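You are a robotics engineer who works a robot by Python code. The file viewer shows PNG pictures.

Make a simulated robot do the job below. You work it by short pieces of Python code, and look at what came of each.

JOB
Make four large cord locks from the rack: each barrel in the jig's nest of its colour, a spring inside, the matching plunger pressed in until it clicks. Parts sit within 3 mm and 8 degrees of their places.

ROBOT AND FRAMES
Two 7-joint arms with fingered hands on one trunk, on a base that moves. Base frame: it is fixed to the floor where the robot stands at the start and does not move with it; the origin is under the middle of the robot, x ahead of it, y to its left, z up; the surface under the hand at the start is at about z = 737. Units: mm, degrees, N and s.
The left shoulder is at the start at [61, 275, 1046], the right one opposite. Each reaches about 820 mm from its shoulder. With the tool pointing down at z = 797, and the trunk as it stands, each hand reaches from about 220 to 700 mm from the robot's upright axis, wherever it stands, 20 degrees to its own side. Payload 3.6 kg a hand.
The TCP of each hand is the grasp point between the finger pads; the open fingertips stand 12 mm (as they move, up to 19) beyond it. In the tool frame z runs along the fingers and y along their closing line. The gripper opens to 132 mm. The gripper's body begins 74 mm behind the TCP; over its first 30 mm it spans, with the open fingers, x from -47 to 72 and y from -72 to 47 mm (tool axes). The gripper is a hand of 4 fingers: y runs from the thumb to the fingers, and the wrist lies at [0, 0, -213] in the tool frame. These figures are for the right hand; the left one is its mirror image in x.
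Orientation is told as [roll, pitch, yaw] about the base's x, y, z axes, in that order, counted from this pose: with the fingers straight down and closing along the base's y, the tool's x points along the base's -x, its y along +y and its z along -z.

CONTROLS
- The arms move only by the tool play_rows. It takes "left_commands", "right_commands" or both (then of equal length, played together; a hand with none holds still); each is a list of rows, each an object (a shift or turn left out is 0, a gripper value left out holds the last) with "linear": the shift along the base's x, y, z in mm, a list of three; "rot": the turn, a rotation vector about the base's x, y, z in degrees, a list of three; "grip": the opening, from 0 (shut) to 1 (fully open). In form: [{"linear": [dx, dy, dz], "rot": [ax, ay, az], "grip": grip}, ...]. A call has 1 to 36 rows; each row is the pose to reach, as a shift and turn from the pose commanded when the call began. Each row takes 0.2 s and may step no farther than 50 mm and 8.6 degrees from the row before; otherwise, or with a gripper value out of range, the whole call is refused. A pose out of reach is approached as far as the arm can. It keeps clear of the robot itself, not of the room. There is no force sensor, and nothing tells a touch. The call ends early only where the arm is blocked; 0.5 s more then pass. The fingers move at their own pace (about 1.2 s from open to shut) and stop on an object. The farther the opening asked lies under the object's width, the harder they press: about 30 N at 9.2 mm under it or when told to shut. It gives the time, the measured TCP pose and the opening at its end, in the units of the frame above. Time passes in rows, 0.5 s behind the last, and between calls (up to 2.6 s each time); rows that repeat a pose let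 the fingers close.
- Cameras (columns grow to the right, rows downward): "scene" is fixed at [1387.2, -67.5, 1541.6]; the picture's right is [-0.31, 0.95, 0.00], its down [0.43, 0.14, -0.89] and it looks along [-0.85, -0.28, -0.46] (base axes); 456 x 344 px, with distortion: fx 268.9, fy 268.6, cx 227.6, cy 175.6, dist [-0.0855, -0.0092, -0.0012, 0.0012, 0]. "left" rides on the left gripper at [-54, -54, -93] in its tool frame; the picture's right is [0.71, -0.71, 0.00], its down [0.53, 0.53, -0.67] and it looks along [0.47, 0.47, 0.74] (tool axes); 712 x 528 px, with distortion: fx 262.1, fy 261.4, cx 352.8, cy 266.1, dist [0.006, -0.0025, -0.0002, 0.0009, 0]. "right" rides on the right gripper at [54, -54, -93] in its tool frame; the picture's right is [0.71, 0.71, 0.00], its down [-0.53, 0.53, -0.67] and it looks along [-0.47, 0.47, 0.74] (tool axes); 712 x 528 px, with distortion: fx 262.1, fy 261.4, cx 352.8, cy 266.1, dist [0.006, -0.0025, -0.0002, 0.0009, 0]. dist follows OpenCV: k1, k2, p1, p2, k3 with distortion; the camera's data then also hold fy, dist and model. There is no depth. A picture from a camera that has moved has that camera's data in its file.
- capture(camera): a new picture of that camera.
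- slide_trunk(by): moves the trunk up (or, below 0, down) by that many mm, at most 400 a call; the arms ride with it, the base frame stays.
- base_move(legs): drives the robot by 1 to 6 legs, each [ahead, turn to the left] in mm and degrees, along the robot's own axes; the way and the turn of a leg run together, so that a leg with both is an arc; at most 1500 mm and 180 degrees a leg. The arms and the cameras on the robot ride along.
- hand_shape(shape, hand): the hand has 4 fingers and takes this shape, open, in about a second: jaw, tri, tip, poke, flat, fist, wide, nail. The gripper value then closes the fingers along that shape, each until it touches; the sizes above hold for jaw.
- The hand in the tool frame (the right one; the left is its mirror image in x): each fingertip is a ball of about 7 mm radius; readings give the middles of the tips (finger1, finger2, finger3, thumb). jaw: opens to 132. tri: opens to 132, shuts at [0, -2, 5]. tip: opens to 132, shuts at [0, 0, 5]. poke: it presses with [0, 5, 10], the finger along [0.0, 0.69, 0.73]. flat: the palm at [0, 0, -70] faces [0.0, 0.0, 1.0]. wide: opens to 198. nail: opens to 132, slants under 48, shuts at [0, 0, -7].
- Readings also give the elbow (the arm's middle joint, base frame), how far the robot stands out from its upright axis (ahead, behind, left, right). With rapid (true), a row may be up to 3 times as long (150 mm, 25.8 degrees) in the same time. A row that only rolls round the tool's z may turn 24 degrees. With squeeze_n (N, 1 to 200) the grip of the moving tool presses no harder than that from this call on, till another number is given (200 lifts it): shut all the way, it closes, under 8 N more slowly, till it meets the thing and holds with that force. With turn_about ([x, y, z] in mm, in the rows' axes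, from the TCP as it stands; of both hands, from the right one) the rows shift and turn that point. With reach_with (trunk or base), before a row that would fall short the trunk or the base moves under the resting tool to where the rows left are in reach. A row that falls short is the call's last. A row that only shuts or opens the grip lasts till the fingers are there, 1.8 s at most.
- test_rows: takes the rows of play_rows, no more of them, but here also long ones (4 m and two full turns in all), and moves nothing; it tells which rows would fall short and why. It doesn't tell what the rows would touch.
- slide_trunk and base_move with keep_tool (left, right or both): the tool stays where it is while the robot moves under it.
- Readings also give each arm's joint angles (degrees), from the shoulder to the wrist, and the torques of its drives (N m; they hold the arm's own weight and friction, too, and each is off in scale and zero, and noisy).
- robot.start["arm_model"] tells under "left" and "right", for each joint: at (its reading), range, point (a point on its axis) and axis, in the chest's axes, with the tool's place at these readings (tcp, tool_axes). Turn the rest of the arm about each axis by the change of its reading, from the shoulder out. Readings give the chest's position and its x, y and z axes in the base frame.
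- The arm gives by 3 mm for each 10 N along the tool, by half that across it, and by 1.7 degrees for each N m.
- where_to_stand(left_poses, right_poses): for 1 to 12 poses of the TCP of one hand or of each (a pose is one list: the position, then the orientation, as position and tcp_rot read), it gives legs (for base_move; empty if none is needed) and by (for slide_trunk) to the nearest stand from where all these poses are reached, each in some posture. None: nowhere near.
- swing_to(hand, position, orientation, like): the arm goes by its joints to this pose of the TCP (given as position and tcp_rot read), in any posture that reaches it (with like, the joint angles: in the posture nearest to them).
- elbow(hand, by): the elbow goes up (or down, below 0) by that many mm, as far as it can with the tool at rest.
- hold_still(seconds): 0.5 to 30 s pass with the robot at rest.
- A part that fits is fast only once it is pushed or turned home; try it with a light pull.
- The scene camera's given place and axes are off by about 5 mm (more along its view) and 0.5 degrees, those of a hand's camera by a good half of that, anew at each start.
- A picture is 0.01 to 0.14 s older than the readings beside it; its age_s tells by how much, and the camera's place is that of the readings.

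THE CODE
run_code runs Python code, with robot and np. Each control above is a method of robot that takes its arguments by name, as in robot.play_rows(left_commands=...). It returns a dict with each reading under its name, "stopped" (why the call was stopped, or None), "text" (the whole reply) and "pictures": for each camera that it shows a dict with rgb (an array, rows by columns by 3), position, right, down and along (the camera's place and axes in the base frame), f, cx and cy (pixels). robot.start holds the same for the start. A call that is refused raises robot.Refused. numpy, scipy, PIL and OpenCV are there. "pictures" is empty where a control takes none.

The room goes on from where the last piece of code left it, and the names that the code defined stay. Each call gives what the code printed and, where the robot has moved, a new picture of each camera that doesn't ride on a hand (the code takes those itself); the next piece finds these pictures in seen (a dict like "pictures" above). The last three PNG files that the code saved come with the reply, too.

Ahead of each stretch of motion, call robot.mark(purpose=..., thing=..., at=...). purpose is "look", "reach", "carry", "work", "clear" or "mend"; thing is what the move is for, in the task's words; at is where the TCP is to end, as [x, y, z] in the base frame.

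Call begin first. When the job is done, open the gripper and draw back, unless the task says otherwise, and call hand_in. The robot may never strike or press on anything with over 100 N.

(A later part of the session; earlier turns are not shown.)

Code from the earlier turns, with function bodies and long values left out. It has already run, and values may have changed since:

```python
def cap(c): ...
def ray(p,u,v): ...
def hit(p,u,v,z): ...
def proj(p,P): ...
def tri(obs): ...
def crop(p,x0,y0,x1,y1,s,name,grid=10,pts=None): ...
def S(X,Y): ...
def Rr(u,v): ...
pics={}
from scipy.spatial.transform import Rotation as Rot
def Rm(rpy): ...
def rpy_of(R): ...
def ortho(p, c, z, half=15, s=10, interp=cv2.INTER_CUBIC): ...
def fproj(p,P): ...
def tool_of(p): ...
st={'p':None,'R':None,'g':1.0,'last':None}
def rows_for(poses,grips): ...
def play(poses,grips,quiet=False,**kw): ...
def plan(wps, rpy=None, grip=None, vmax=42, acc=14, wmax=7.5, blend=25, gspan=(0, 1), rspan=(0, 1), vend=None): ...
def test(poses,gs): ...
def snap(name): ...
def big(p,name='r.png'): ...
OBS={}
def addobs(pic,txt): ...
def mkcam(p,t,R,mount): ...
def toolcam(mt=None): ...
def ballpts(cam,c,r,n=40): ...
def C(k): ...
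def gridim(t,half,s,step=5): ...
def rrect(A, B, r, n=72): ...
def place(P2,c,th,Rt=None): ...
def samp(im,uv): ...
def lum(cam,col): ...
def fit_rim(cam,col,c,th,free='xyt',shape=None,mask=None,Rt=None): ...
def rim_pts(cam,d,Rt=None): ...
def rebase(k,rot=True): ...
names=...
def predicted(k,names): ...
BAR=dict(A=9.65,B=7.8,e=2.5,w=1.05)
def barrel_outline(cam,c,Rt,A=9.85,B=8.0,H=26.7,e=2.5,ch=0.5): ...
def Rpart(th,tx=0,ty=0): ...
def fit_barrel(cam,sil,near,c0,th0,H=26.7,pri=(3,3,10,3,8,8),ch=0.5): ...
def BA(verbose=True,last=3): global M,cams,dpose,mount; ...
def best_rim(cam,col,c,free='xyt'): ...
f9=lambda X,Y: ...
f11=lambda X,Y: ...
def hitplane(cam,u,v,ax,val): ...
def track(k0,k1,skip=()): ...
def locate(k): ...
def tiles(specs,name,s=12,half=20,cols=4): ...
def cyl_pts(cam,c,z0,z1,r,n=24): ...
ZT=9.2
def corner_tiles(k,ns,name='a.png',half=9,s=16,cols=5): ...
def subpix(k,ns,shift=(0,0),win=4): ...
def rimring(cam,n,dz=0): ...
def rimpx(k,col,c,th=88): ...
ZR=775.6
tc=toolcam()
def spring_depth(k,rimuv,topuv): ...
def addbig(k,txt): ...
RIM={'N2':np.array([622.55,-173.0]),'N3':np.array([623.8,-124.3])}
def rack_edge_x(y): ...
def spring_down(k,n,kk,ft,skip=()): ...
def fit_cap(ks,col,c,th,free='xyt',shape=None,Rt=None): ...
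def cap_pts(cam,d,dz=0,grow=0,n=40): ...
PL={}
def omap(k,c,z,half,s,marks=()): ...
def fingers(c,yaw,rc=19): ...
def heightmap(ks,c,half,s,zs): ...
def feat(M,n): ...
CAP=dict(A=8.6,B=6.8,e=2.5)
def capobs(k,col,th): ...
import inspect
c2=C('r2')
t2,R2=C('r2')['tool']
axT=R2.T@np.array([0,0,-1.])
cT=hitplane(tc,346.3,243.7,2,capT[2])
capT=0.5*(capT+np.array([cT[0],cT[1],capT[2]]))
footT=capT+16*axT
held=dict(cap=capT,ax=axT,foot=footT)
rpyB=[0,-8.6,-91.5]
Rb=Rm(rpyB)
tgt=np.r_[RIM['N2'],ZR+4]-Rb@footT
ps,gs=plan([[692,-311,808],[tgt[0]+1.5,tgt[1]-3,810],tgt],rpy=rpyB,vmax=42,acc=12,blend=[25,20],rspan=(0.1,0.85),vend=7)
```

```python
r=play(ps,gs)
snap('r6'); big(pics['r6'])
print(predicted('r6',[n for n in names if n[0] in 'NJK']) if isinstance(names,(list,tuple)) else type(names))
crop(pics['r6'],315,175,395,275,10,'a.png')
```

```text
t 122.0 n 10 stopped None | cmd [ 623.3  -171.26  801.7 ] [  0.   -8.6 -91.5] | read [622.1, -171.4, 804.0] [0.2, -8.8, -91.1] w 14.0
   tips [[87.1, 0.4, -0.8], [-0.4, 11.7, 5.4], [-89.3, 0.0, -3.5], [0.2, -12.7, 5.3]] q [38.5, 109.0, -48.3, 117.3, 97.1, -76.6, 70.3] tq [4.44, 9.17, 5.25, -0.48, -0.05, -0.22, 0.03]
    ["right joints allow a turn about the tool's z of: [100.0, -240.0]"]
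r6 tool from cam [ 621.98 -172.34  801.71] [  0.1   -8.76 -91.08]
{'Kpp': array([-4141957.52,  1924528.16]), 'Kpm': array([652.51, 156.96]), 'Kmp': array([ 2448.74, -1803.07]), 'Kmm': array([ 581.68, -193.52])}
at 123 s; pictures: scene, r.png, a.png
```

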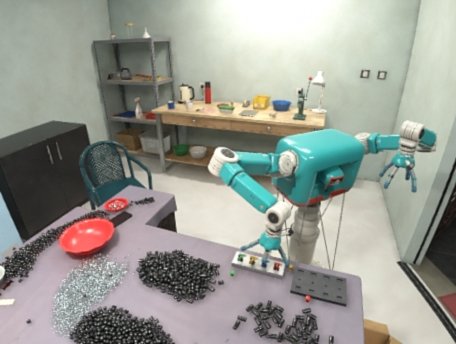

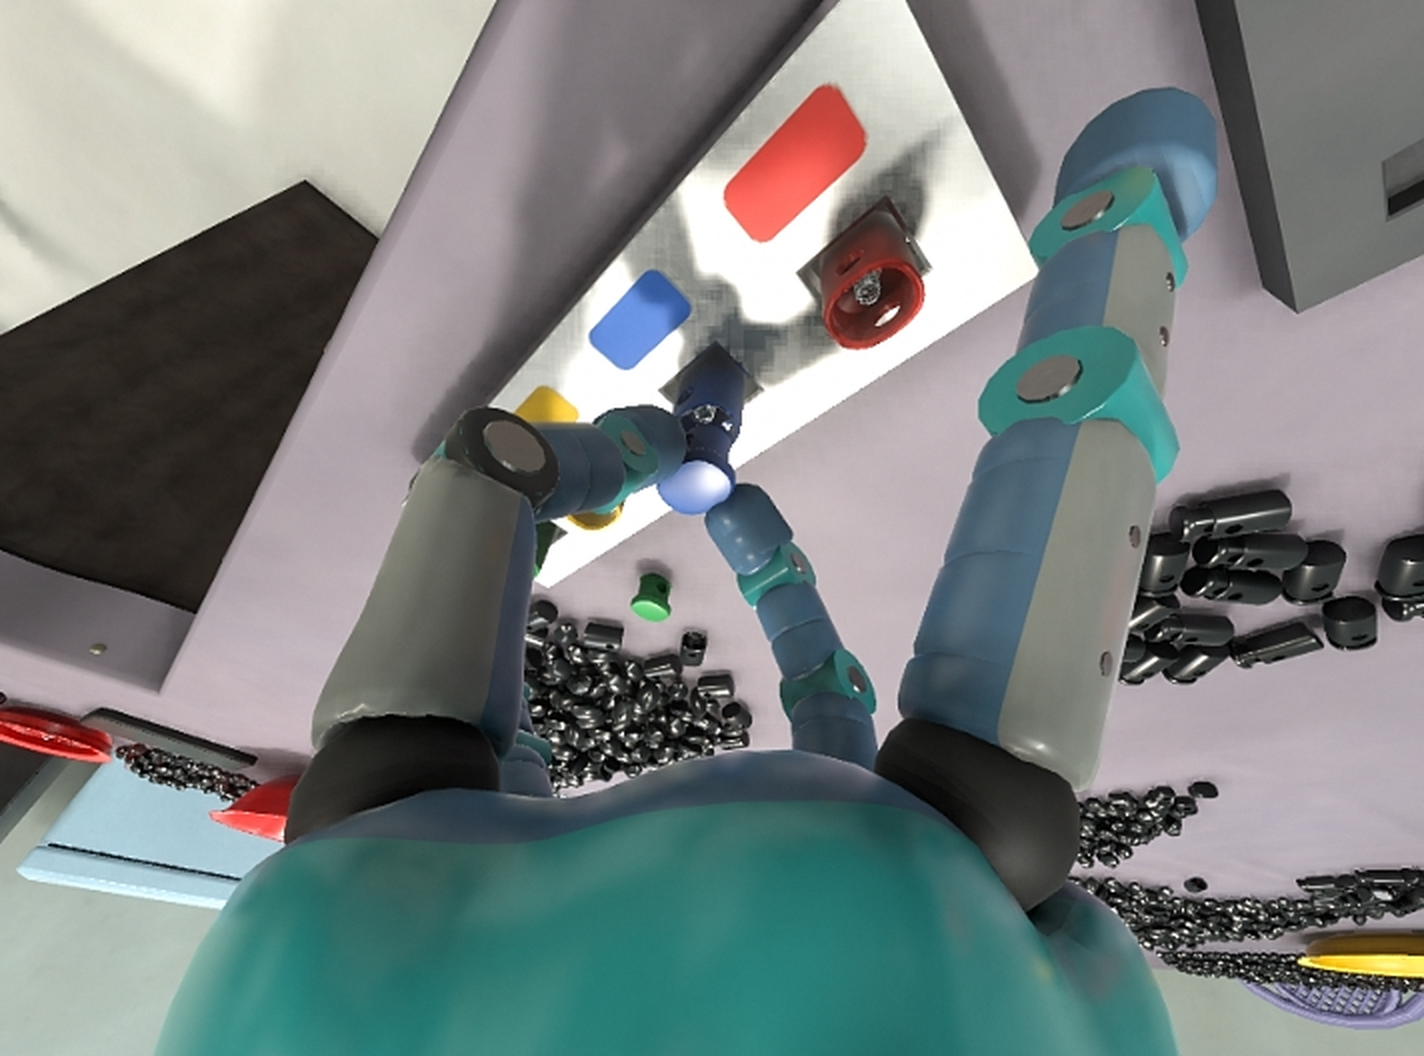

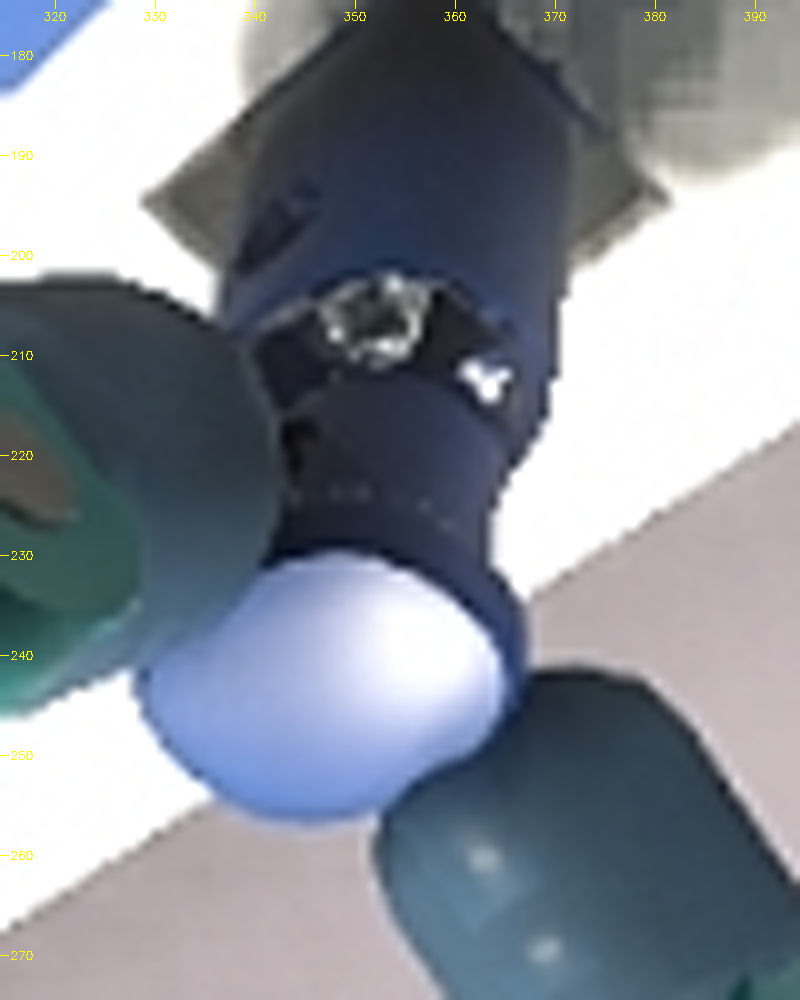

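```python
ns=['N2pm','N2mm','N2mp','N2pp','N3pm','N3mm','N3mp','N3pp','Jpp','Jpm']
print(predicted('r6',ns))
corner_tiles('r6',ns)
```

```text
{'N2pm': array([354.9 , 217.78]), 'N2mm': array([330.48, 196.02]), 'N2mp': array([360.84, 170.48]), 'N2pp': array([385.48, 196.01]), 'N3pm': array([424.84, 167.98]), 'N3mm': array([400.46, 137.11]), 'N3mp': array([447.74,  97.3 ]), 'N3pp': array([470.98, 135.12]), 'Jpp': array([524.66, 137.49]), 'Jpm': array([275.46, 294.5 ])}
{'N2pm': [354.9, 217.8], 'N2mm': [330.5, 196.0], 'N2mp': [360.8, 170.5], 'N2pp': [385.5, 196.0], 'N3pm': [424.8, 168.0], 'N3mm': [400.5, 137.1], 'N3mp': [447.7, 97.3], 'N3pp': [471.0, 135.1], 'Jpp': [524.7, 137.5], 'Jpm': [275.5, 294.5]}
at 123 s; pictures: a.png
```

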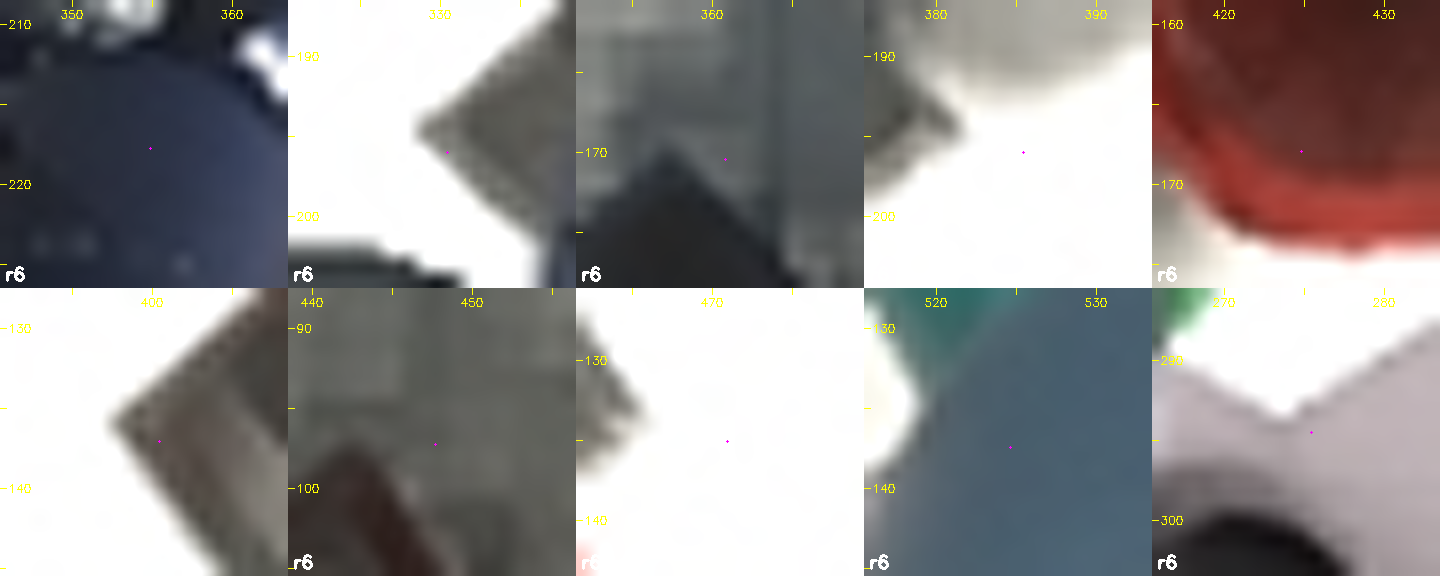

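```python
OBS['r6']=[]
addobs('r6','N2mm 328.1 194.7; N2mp 357.2 169.3; N2pp 382.0 194.6; N3mm 397.0 136.0; N3mp 442.5 96.9; N3pp 466.3 133.9; Jpm 273.6 293.8')
cam=locate('r6')
t,R=cam['tool']
print('foot',t+R@held['foot'],'cap',t+R@held['cap'],'rim',RIM['N2'])
d3=fit_rim(cam,'R' ,np.r_[RIM['N3'],ZR],88) if False else None
def shp(cam,c,th,A,B,e=2.5,n=40):
    P,N=rrect(A,B,e,n); return fproj(cam,place(P,tuple(c),th))
f=t+R@held['foot']; cp=t+R@held['cap']
pts=np.vstack([rim_pts(cam,dict(x=RIM['N2'][0],y=RIM['N2'][1],z=ZR,t=88,**BAR)),shp(cam,f,88,7.6,5.8),shp(cam,cp,88,8.6,6.8)])
im0=pics['r6']['rgb']
pics['r6g']=dict(pics['r6']); pics['r6g']['rgb']=(255*(im0/255.)**0.55).astype(np.uint8)
crop(pics['r6g'],320,180,385,265,12,'a.png',pts=pts)
crop(pics['r6g'],320,180,385,265,12,'b.png')
crop(pics['r6'],395,95,475,185,10,'c.png',pts=rim_pts(cam,dict(x=RIM['N3'][0],y=RIM['N3'][1],z=ZR,t=88,**BAR)))
```

```text
r6 dpose [ 1.23  1.24  1.07  0.06 -0.01  0.01] rms 0.29 tool [ 623.21 -171.09  802.78] [  0.11  -8.7  -91.08]
foot [ 622.41 -172.68  780.68] cap [ 622.4  -172.64  796.68] rim [ 622.45 -172.8 ]
at 123 s; pictures: a.png, b.png, c.png
```

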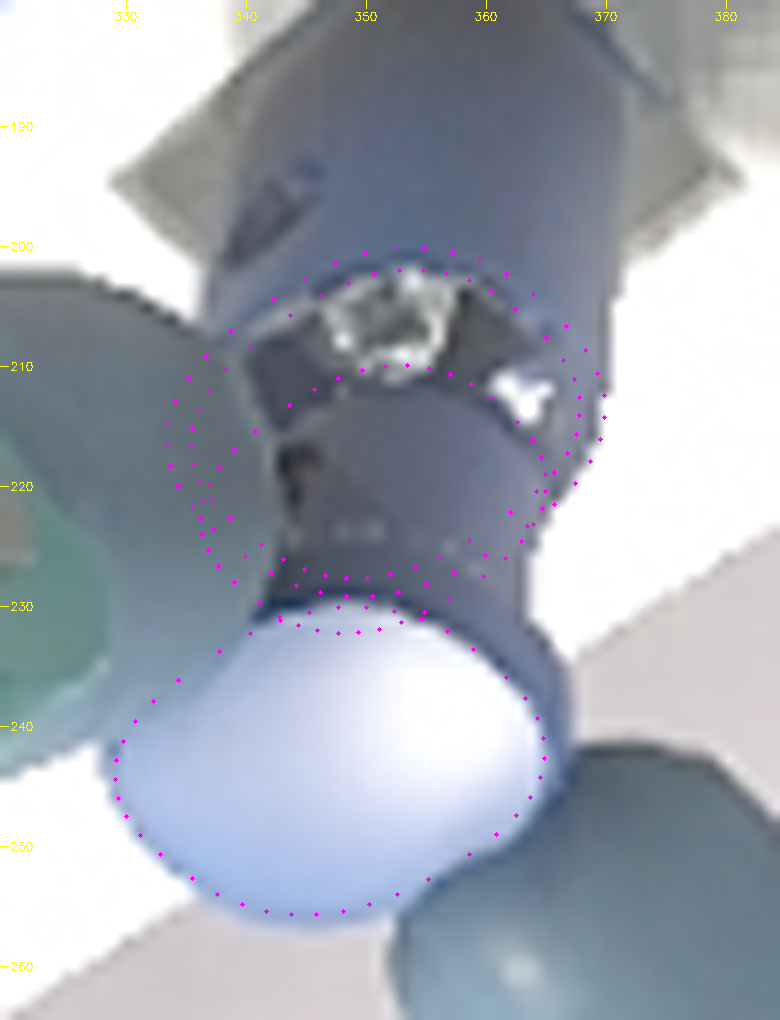

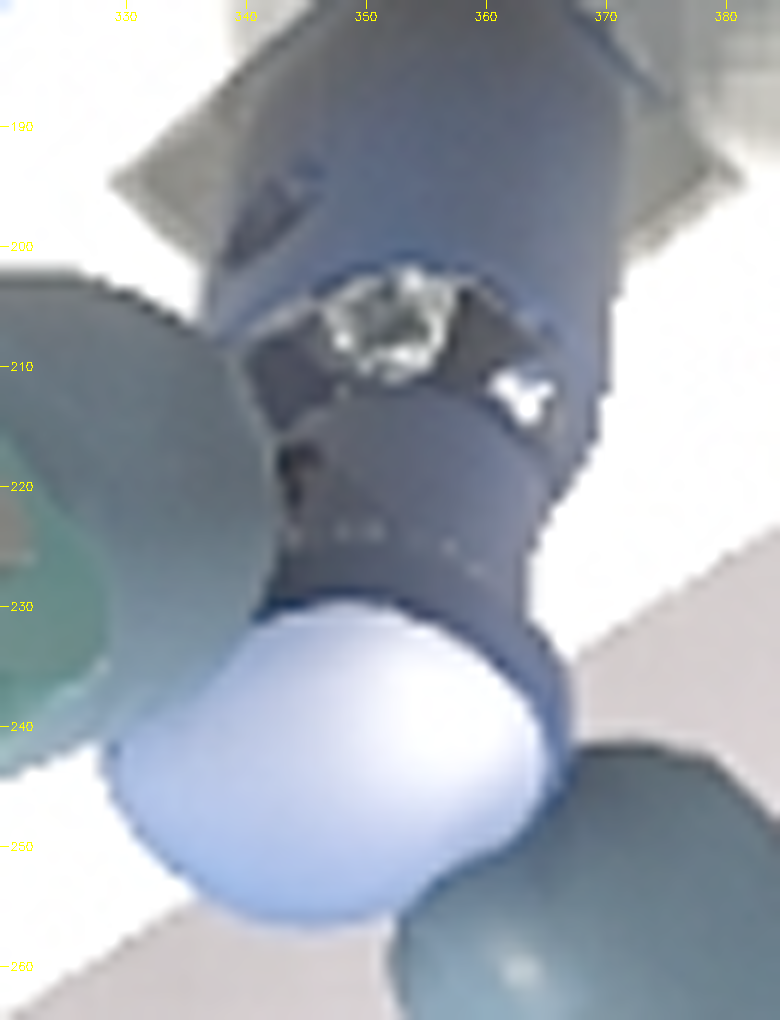

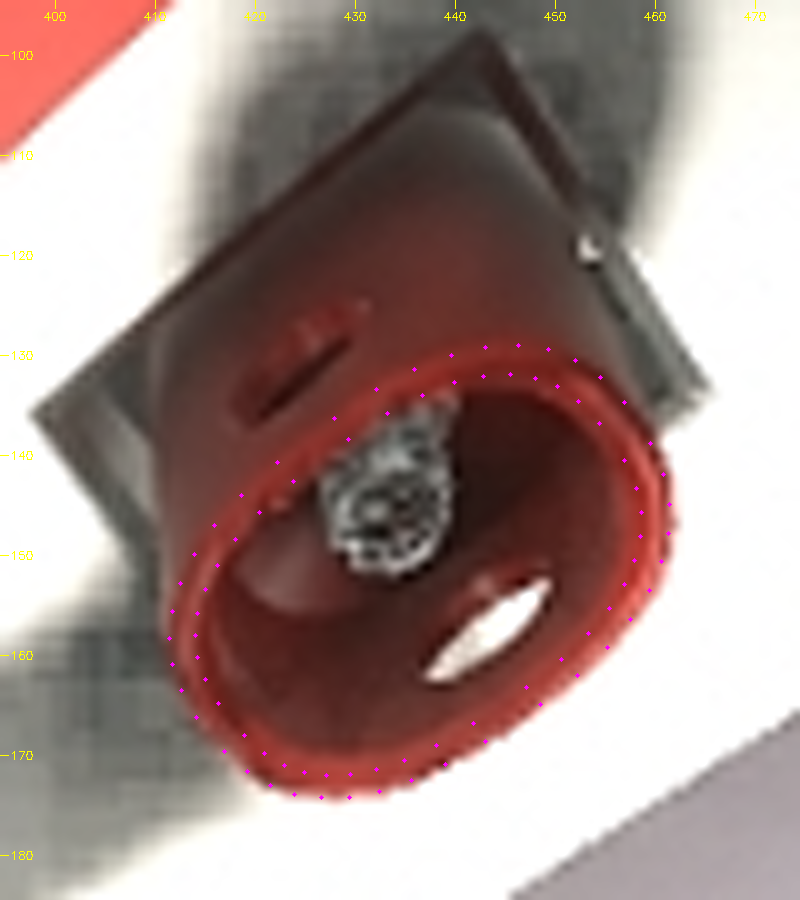

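```python
rebase('r6',rot=False)
p0=st['p'].copy()
ps=[(p0+np.array([0.03,-0.1,-d]),st['R']) for d in (2.5,6,9.5,11.8)]
r=play(ps,[0]*4)
snap('r7'); track('r6','r7'); cam=locate('r7')
t,R=cam['tool']; f=t+R@held['foot']; cp=t+R@held['cap']; print('foot',f,'cap',cp)
def gam(k,g=0.6):
    q=dict(pics[k]); q['rgb']=(255*(q['rgb']/255.)**g).astype(np.uint8); return q
pts=np.vstack([rim_pts(cam,dict(x=RIM['N2'][0],y=RIM['N2'][1],z=ZR,t=88,**BAR)),shp(cam,cp,88,8.6,6.8)])
crop(gam('r7'),315,180,390,265,12,'a.png',pts=pts)
```

```text
t 126.5 n 4 stopped None | cmd [ 623.24 -171.19  790.98] [  0.   -8.6 -91.5] | read [623.5, -171.4, 792.6] [0.3, -8.8, -91.1] w 14.1
   tips [[87.1, 0.4, -0.8], [-0.4, 11.7, 5.4], [-89.3, 0.0, -3.5], [0.2, -12.7, 5.3]] q [37.7, 108.0, -48.9, 117.1, 95.6, -75.5, 70.8] tq [3.08, 8.72, 4.28, -0.9, -0.03, 0.07, -0.09]
    ["right joints allow a turn about the tool's z of: [100.0, -240.0]"]
r7 tool from cam [ 622.37 -172.79  791.11] [  0.19  -8.78 -91.13]
[('N2mm', 271.2, 216.8), ('N2mp', 355.8, 181.6), ('N2pp', 372.7, 219.2), ('N3mm', 397.5, 146.6), ('N3mp', 446.4, 106.6), ('N3pp', 471.0, 144.5), ('Jpm', 270.6, 303.6)]
r7 dpose [ 0.86  1.78 -0.1  -0.04 -0.04 -0.07] rms 14.85 tool [ 623.23 -171.01  791.01] [  0.23  -8.81 -91.2 ]
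foot [ 622.47 -172.65  768.91] cap [ 622.43 -172.57  784.91]
at 127 s; pictures: scene, a.png
```

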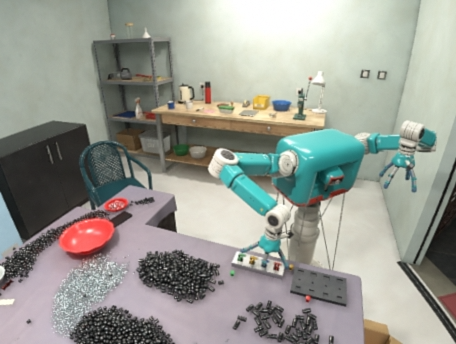

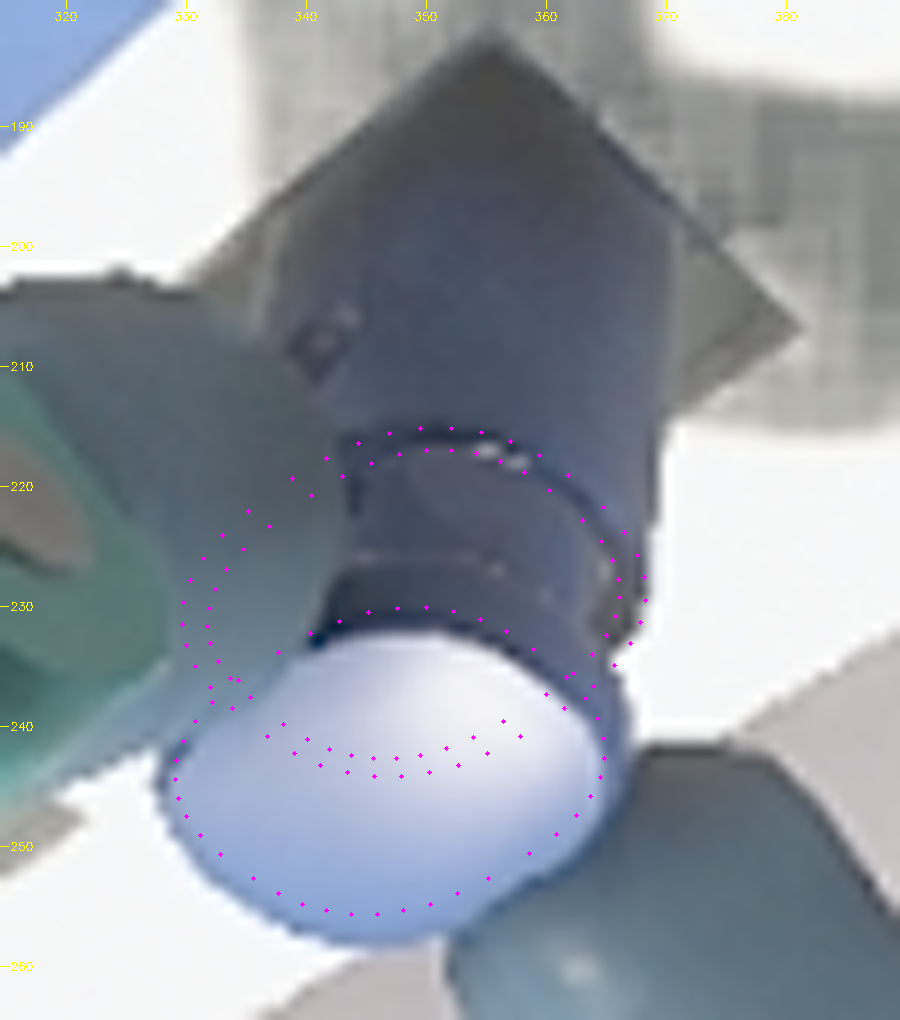

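```python
rebase('r7',rot=False)
p0=st['p'].copy(); R0=st['R'].copy()
R1=Rm([0,-3,-91.5])
pT=np.r_[RIM['N2'],0]-R1@np.array([0,0.1,ZT]); pT[2]=806.5
print(p0,pT)
from scipy.spatial.transform import Slerp
def slerp(Ra,Rb,u): return Slerp([0,1],Rot.from_matrix([Ra,Rb]))(u).as_matrix()
robot.mark(purpose='work',thing='blue plunger',at=[float(pT[0]),float(pT[1]),795.0])
ps=[(p0,R0)]; gs=[23/132]
for u,w,g in ((0.35,0.15,23),(0.8,0.6,23),(1,1,14),(1,1,1)):
    ps.append((p0+(pT-p0)*np.array([w,w,u]),slerp(R0,R1,w))); gs.append(g/132)
r=play(ps,gs,squeeze_n=200)
snap('r8'); big(pics['r8'])
corner_tiles('r8',['N2mm','N2mp','N2pp','N3mm','N3mp','N3pp','Jpm'],'b.png')
crop(gam('r8'),315,175,390,265,12,'a.png')
```

```text
[ 623.23 -171.01  791.01] [ 623.84 -172.3   806.5 ]
Traceback (most recent call last):
  File "code97", line 12, in <module>
    r=play(ps,gs,squeeze_n=200)
  File "code8", line 19, in play
    r=robot.play_rows(right_commands=rows,**kw)
Refused: row 2 steps farther than a row can; nothing moved
at 128 s; pictures: scene
```

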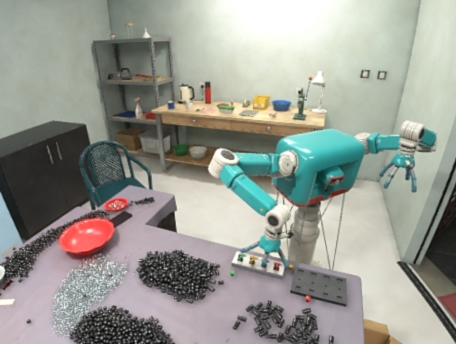

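```python
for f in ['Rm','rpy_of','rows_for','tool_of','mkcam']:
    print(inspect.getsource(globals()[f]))
import types
used=set()
for n,f in list(globals().items()):
    if isinstance(f,types.FunctionType) and f.__module__ in (None,'__main__',__name__):
        def walk(c):
            used.update(c.co_names)
            for k in c.co_consts:
                if isinstance(k,types.CodeType): walk(k)
        walk(f.__code__)
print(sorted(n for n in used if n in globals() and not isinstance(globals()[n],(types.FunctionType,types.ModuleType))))
```

```text
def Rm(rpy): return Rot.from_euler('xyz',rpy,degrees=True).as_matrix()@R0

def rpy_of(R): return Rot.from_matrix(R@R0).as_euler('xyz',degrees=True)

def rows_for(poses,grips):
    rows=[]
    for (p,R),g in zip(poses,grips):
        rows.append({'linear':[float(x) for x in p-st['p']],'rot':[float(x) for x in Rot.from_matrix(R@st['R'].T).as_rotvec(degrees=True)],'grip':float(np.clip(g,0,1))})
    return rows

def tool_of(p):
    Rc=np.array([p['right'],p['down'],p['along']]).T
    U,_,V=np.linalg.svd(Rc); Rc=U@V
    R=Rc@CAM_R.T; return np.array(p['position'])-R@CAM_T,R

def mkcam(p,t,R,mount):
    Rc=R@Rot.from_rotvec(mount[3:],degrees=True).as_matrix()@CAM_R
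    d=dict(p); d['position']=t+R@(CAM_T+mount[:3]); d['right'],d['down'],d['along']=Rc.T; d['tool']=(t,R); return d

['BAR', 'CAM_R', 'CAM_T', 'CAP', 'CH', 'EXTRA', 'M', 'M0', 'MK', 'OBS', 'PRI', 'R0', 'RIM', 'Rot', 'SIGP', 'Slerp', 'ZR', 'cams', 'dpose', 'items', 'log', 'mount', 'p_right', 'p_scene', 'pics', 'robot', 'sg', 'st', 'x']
at 128 s; pictures: none, as the robot has not moved
```

```python
R0=np.diag([-1.,1,-1])
print(rpy_of(st['R']),st['p'])
pa=st['p'].copy(); Ra=st['R'].copy()
Rp=Rm([0,-3,-91.5])
pT=np.r_[RIM['N2'],0]-Rp@np.array([0,0.1,ZT]); pT[2]=806.5
print(pa,pT)
assert abs(rpy_of(Ra)[2]+91.5)<0.1 and np.linalg.norm(pT-pa)<17
robot.mark(purpose='work',thing='blue plunger',at=[float(pT[0]),float(pT[1]),795.0])
ps=[(pa,Ra)]; gs=[23/132]
for u,w,g in ((0.35,0.15,23),(0.8,0.6,23),(1,1,14),(1,1,1)):
    ps.append((pa+(pT-pa)*np.array([w,w,u]),slerp(Ra,Rp,w))); gs.append(g/132)
r=play(ps,gs,squeeze_n=200)
snap('r8'); big(pics['r8'])
corner_tiles('r8',['N2mm','N2mp','N2pp','N3mm','N3mp','N3pp','Jpm'],'b.png')
crop(gam('r8'),315,175,390,265,12,'a.png')
```

```text
[  0.   -8.6 -91.5] [ 623.23 -171.01  791.01]
[ 623.23 -171.01  791.01] [ 622.36 -172.32  806.5 ]
t 130.8 n 5 stopped None | cmd [ 622.36 -172.32  806.5 ] [  0.   -3.  -91.5] | read [621.7, -172.1, 808.9] [0.3, -3.0, -91.6] w 0.0
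   tips [[92.4, -0.2, -6.4], [-0.3, 5.5, 6.2], [-95.9, 0.2, -8.6], [0.7, -2.1, 4.8]] q [36.9, 114.3, -49.9, 117.9, 102.3, -67.3, 65.8] tq [3.59, 9.33, 5.06, -1.01, 0.04, -0.1, -0.02]
    ["right joints allow a turn about the tool's z of: [100.0, -230.0]"]
r8 tool from cam [ 623.44 -173.49  806.22] [  0.26  -2.93 -91.52]
{'N2mm': [325.0, 194.9], 'N2mp': [354.1, 167.6], 'N2pp': [378.5, 192.3], 'N3mm': [390.9, 133.0], 'N3mp': [433.2, 93.2], 'N3pp': [456.3, 128.6], 'Jpm': [270.1, 303.1]}
at 131 s; pictures: scene, r.png, b.png, a.png
```

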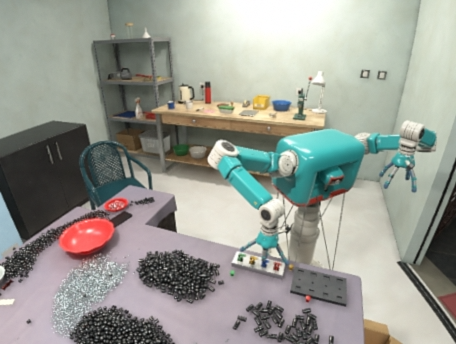

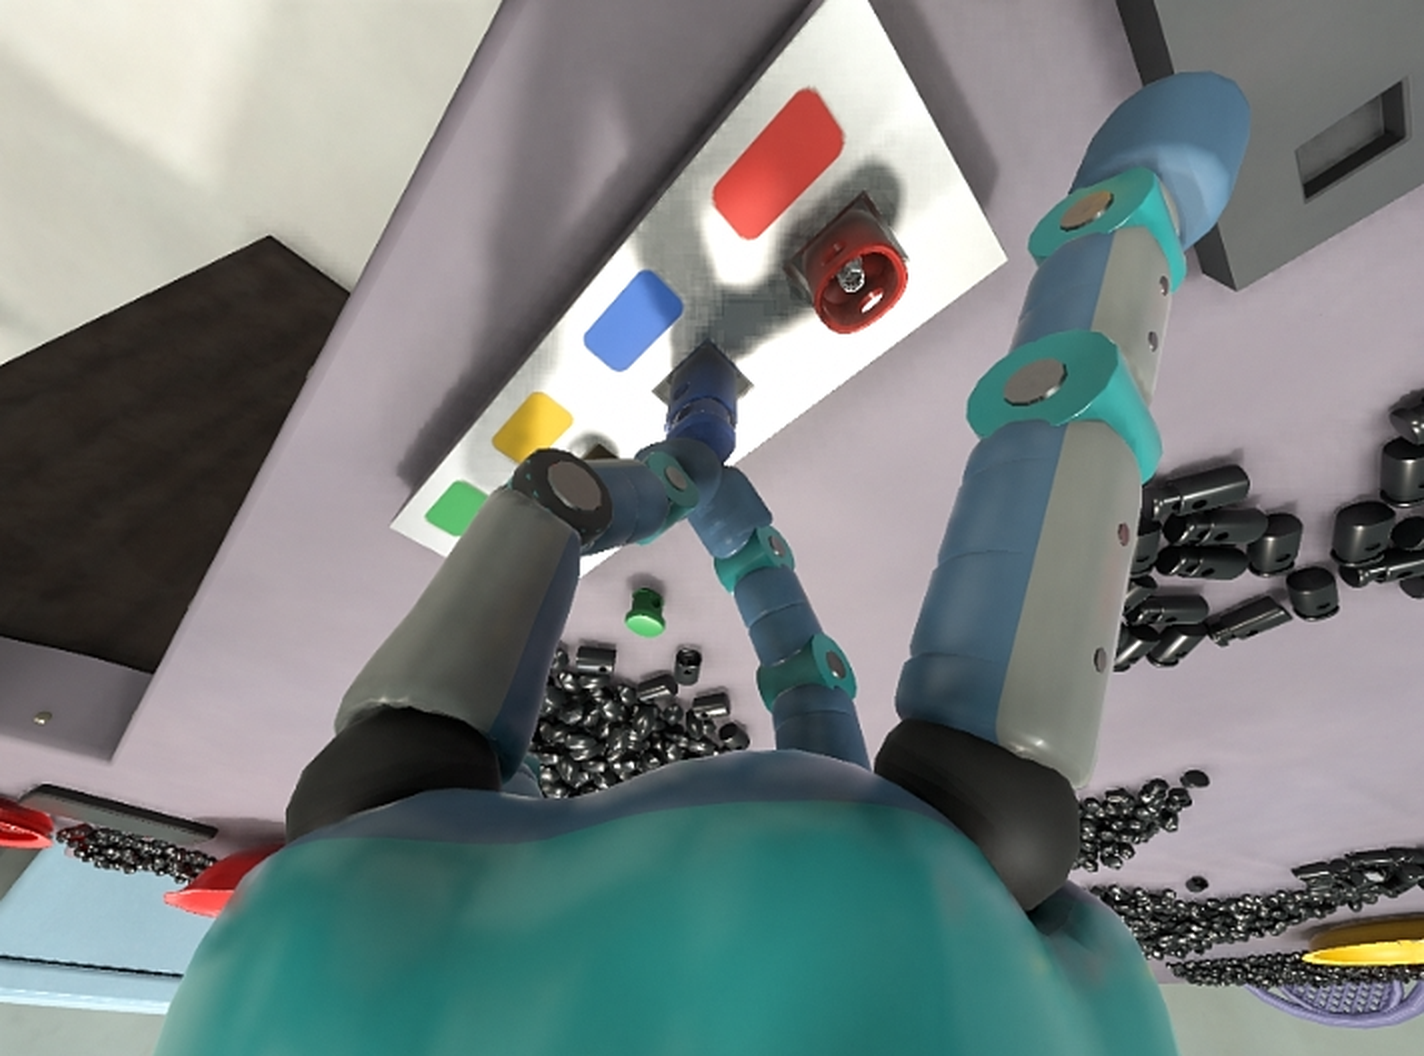

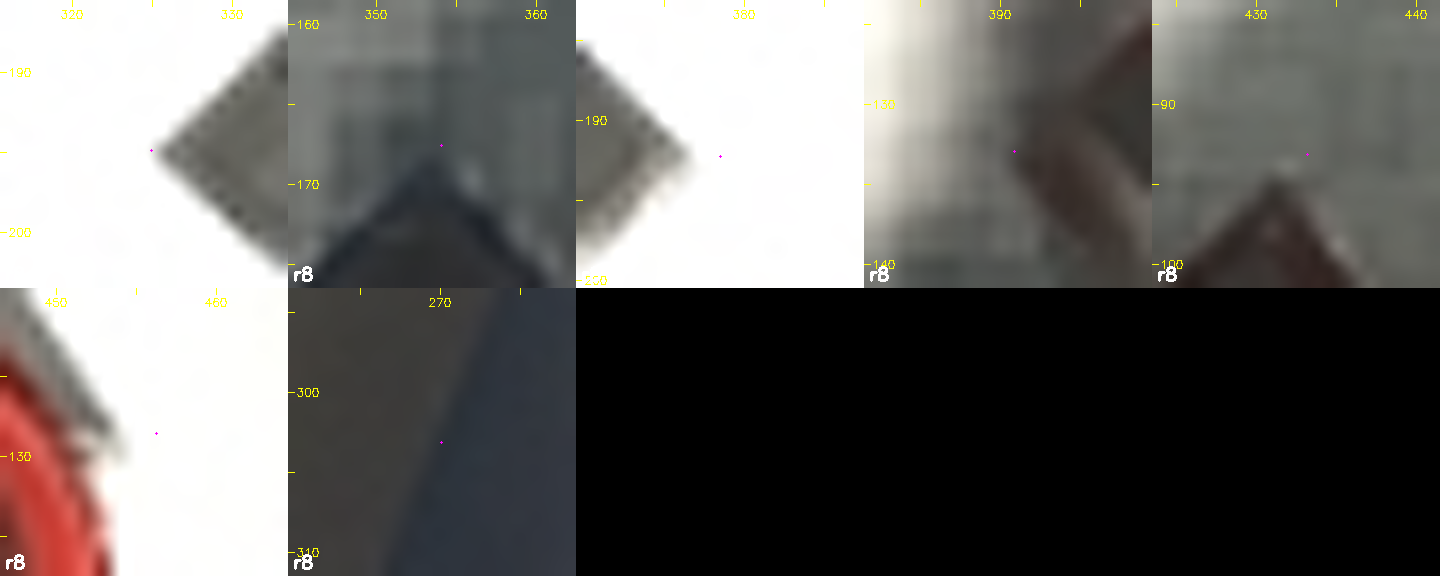

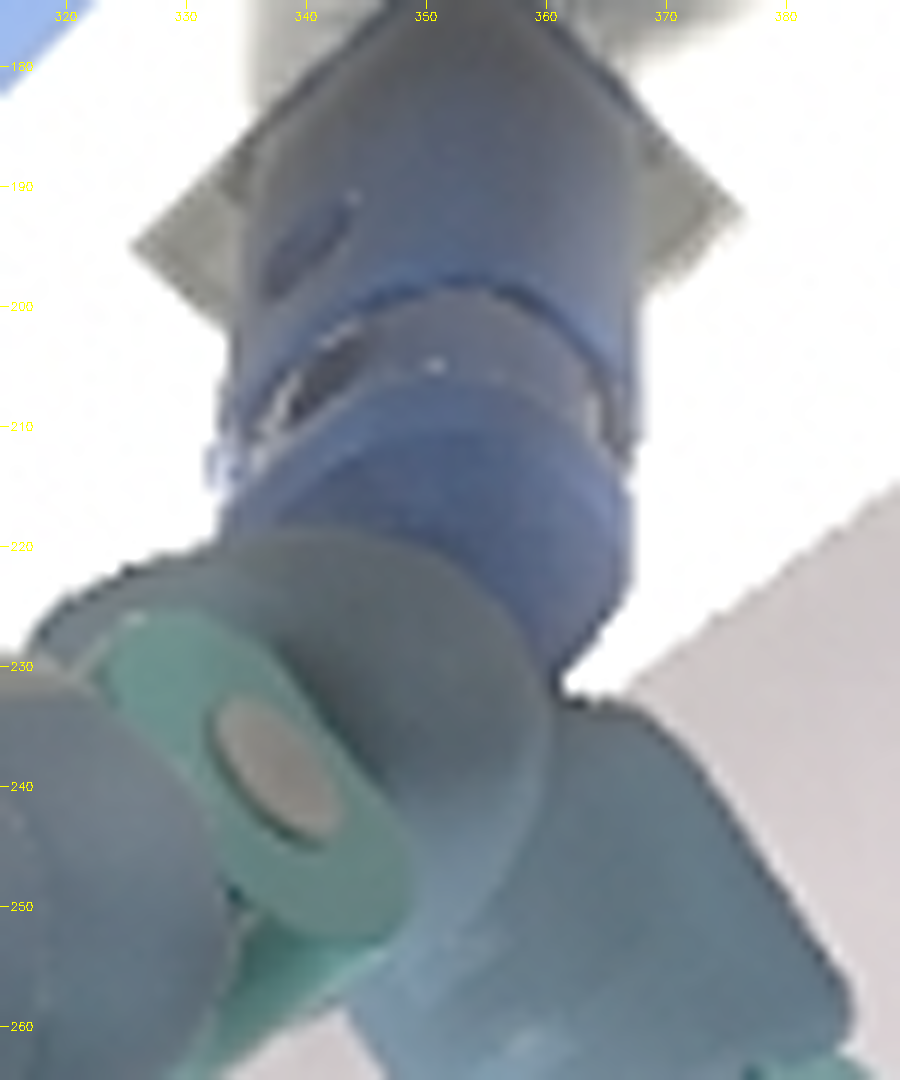

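```python
OBS['r8']=[]
addobs('r8','N2mm 325.0 195.0; N2mp 353.5 168.0; N2pp 377.0 192.3; N3mp 431.4 93.9; N3pp 454.3 129.3')
corner_tiles('r8',['Jpp','Jmm'],'b.png',cols=2)
cam=locate('r8')
T=[]
for z in (784.6,786.5):
    pts=np.vstack([rim_pts(cam,dict(x=RIM['N2'][0],y=RIM['N2'][1],z=ZR,t=88,**BAR)),shp(cam,np.r_[RIM['N2'],z],88,8.6,6.8)])
    T.append(('r8g',350,215,pts))
pics['r8g']=gam('r8')
tiles(T,'a.png',s=14,half=24,cols=2)
```

```text
{'Jpp': [505.1, 129.0], 'Jmm': [193.8, 262.9]}
r8 dpose [-0.05  0.7   0.9   0.02  0.   -0.02] rms 0.29 tool [ 623.39 -172.79  807.12] [  0.25  -2.91 -91.53]
at 131 s; pictures: b.png, a.png
```

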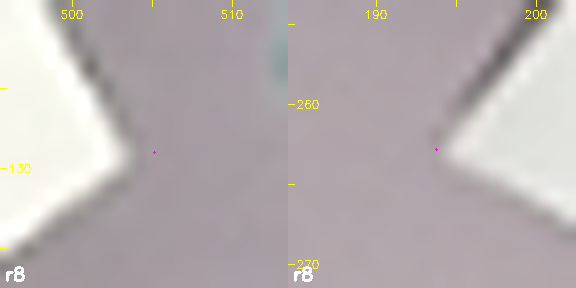

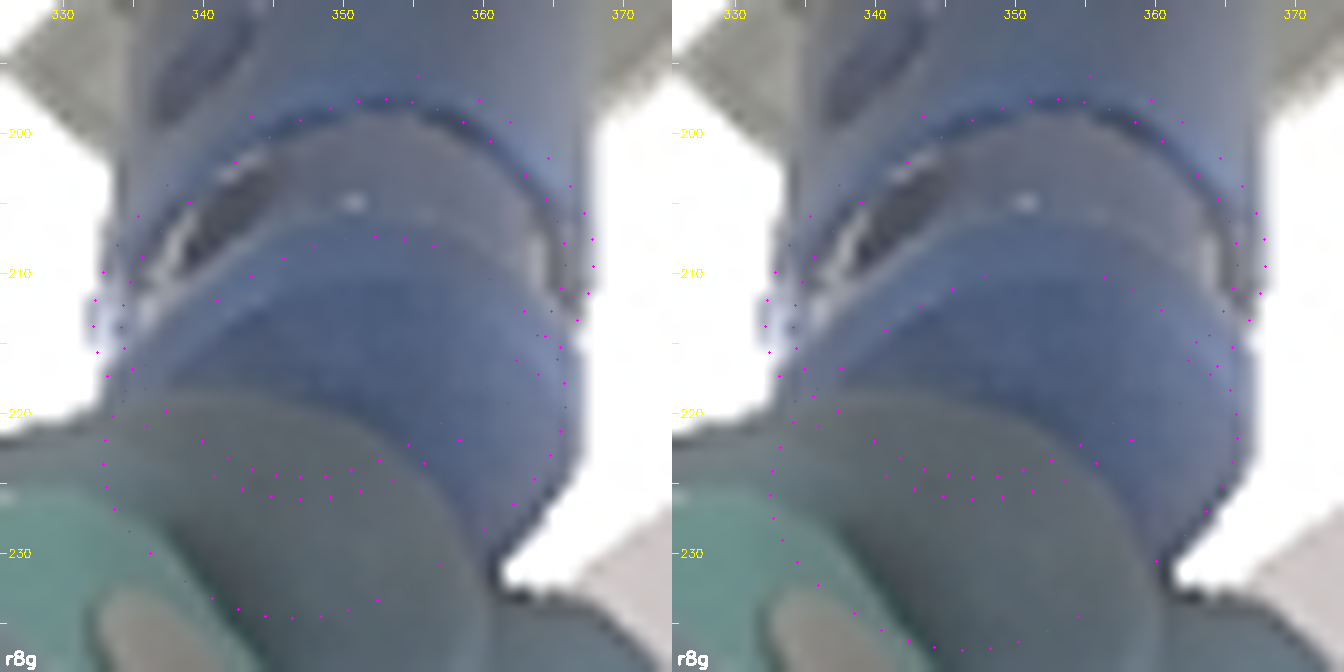

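```python
addobs('r8','Jpp 503.6 129.3; Jmm 194.3 262.9'); cam=locate('r8'); rebase('r8',rot=False)
pa=st['p'].copy(); Rp=st['R'].copy()
xy=RIM['N2']-(Rp@np.array([0.2,1.7,ZT]))[:2]
print(pa,xy)
ps=[(np.r_[pa[:2]+(xy-pa[:2])*w,z],Rp) for w,z in ((0.8,805.5),(1,802.5),(1,799),(1,795.5),(1,792.5))]
r=play(ps,[st['g']]*len(ps))
snap('r9'); track('r8','r9',skip=('N2mm',)); cam=locate('r9')
pics['r9g']=gam('r9')
T=[]
for z in (779.5,783):
    pts=np.vstack([rim_pts(cam,dict(x=RIM['N2'][0],y=RIM['N2'][1],z=ZR,t=88,**BAR)),shp(cam,np.r_[RIM['N2'],z],88,8.6,6.8)])
    T.append(('r9g',352,225,pts))
tiles(T,'a.png',s=12,half=30,cols=2); big(pics['r9'])
```

```text
r8 dpose [-0.05  0.64  0.72  0.    0.01 -0.07] rms 0.3 tool [ 623.4  -172.85  806.94] [  0.25  -2.93 -91.59]
[ 623.4  -172.85  806.94] [ 620.76 -172.47]
t 135.6 n 5 stopped None | cmd [ 620.76 -172.47  792.5 ] [  0.   -3.  -91.5] | read [620.1, -172.6, 802.4] [1.0, -2.8, -91.8] w 0.0
   tips [[82.9, 0.3, 1.2], [0.2, 3.8, 4.3], [-75.7, 0.1, 3.6], [0.2, -1.8, 4.3]] q [36.3, 113.9, -50.2, 118.7, 100.8, -66.0, 67.2] tq [-1.05, 3.38, 0.68, 0.73, 0.32, 0.33, -0.05]
    ["right joints allow a turn about the tool's z of: [100.0, -240.0]"]
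r9 tool from cam [ 619.6  -170.7   800.63] [  0.99  -2.74 -91.74]
[('N2mp', 353.5, 177.3), ('N2pp', 377.3, 200.8), ('N3mp', 433.0, 102.8), ('N3pp', 455.7, 138.1), ('Jpp', 498.9, 143.0), ('Jmm', 191.8, 271.4)]
r9 dpose [ 1.39 -0.38  1.25  0.05 -0.03  0.1 ] rms 2.08 tool [ 620.99 -171.08  801.88] [  1.01  -2.69 -91.64]
at 136 s; pictures: scene, a.png, r.png
```

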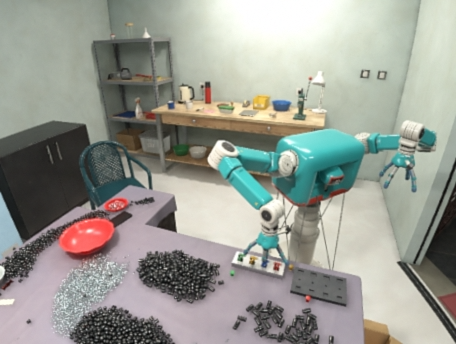

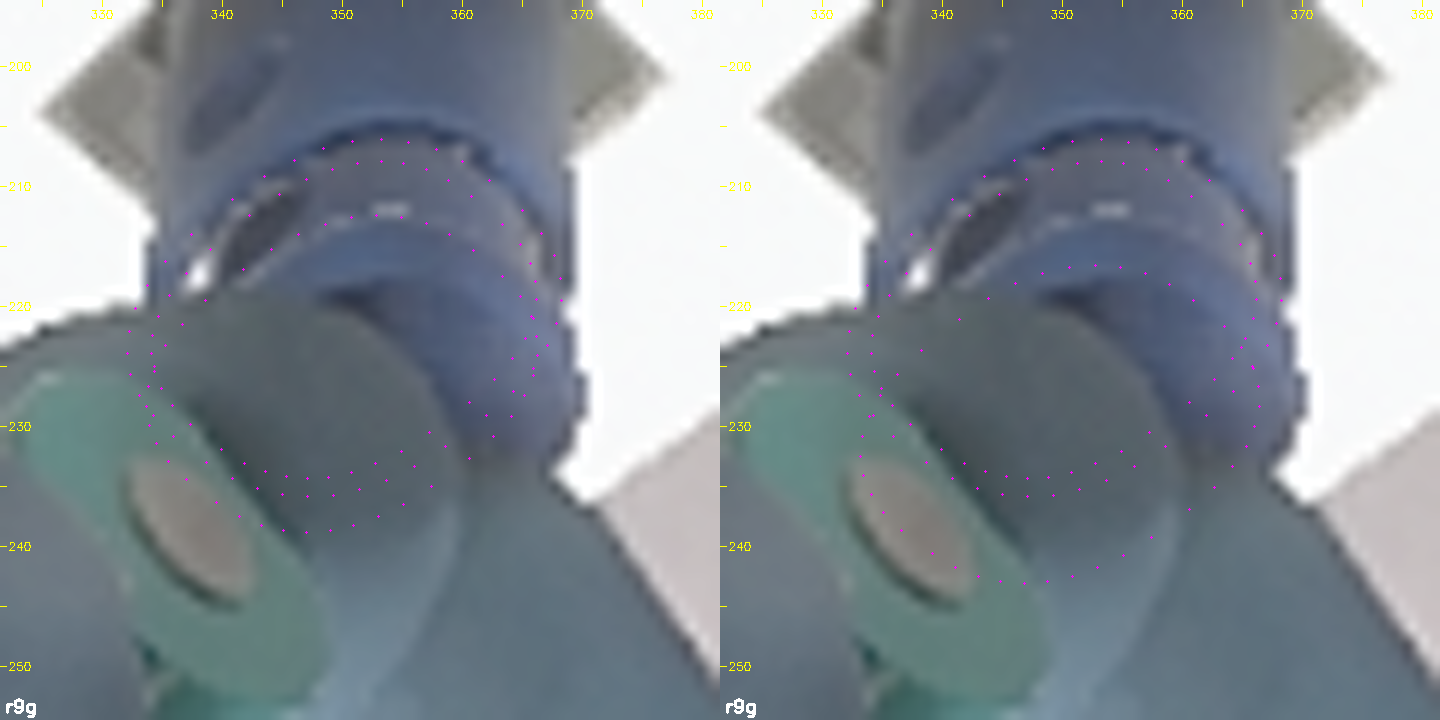

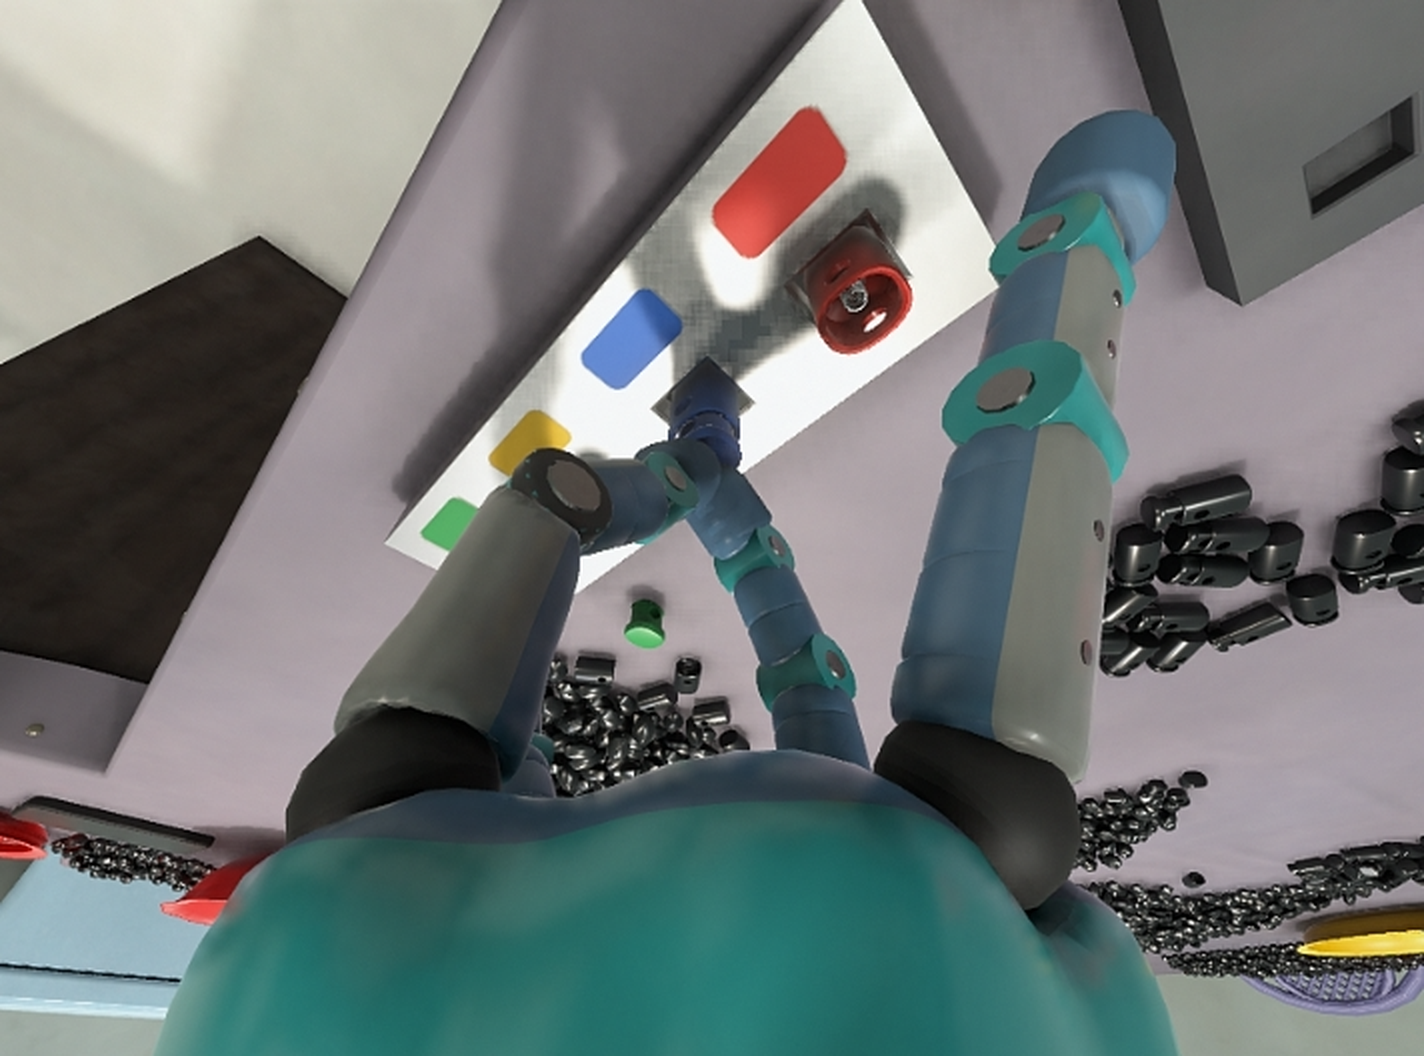

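```python
am=robot.start['arm_model']['right']
print(am)
print([k for k in st['last'].keys()])
print(st['last']['text'])
```

```text
{'at': [94.31, 61.13, -51.92, 84.45, 99.29, -115.22, -42.34], 'range': [[-66.0, 170.0], [-23.0, 147.0], [-147.0, 147.0], [2.0, 144.0], [-164.0, 164.0], [-115.0, 115.0], [-172.0, 172.0]], 'point': [[18.8, -214.6, 1.4], [38.8, -276.2, 22.1], [106.0, -336.7, 46.2], [277.2, -456.6, 115.9], [348.7, -415.8, 166.5], [459.4, -284.7, 261.0], [464.7, -284.7, 206.3]], 'axis': [[-0.0003, -0.9553, 0.2955], [0.0761, -0.2947, -0.9526], [0.7178, -0.6469, 0.2575], [-0.4868, -0.2019, 0.8499], [0.5649, 0.6693, 0.4826], [0.7361, -0.6731, 0.0718], [0.0966, -0.0005, -0.9953]], 'slides': [False, False, False, False, False, False, False], 'tcp': [479.9, -284.8, 49.1], 'tool_axes': [[-0.9953, -0.0006, -0.0966], [-0.0005, 1.0, -0.0006], [0.0966, -0.0005, -0.9953]]}
['stopped', 'text', 't', 'left_position', 'left_tcp_rot', 'left_gripper_width', 'left_shape', 'left_fingertips', 'left_joint angles', 'left_joint torques', 'left_elbow', 'right_position', 'right_tcp_rot', 'right_gripper_width', 'right_shape', 'right_fingertips', 'right_joint angles', 'right_joint torques', 'right_elbow', "right joints allow a turn about the tool's z of", 'trunk travel left (down, up)', 'robot x, y, heading', 'stands out', 'chest position', 'chest axes', 'pictures']
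t: 135.6
left_position: [292.4, 294.6, 1037.8]
left_tcp_rot: [-0.1, 0.1, 44.7]
left_gripper_width: 132.0
left_shape: jaw
left_fingertips: [[-72.7, 0.9, 4.8], [-0.8, 72.9, 5.0], [73.3, 0.0, 4.9], [0.8, -72.6, 5.7]]
left_joint angles: [109.9, 34.4, -58.1, 87.9, -71.5, 108.8, -7.3]
left_joint torques: [12.7, 4.07, 5.23, -0.9, -0.01, 0.0, 0.07]
left_elbow: [64.8, 438.6, 1151.9]
right_position: [620.1, -172.6, 802.4]
right_tcp_rot: [1.0, -2.8, -91.8]
right_gripper_width: 0.0
right_shape: tip
right_fingertips: [[82.9, 0.3, 1.2], [0.2, 3.8, 4.3], [-75.7, 0.1, 3.6], [0.2, -1.8, 4.3]]
right_joint angles: [36.3, 113.9, -50.2, 118.7, 100.8, -66.0, 67.2]
right_joint torques: [-1.05, 3.38, 0.68, 0.73, 0.32, 0.33, -0.05]
right_elbow: [480.3, -387.0, 1136.8]
right joints allow a turn about the tool's z of: [100.0, -240.0]
trunk travel left (down, up): [-300.0, 376.0]
robot x, y, heading: [22.2, -26.1, 44.8]
stands out: [497.0, 261.0, 372.0, 643.0]
chest position: [39.3, -12.6, 1022.7]
chest axes: [[0.7074, 0.7003, -0.0954], [-0.7036, 0.7106, -0.0012], [0.067, 0.068, 0.9954]]
at 136 s; pictures: none, as the robot has not moved
```

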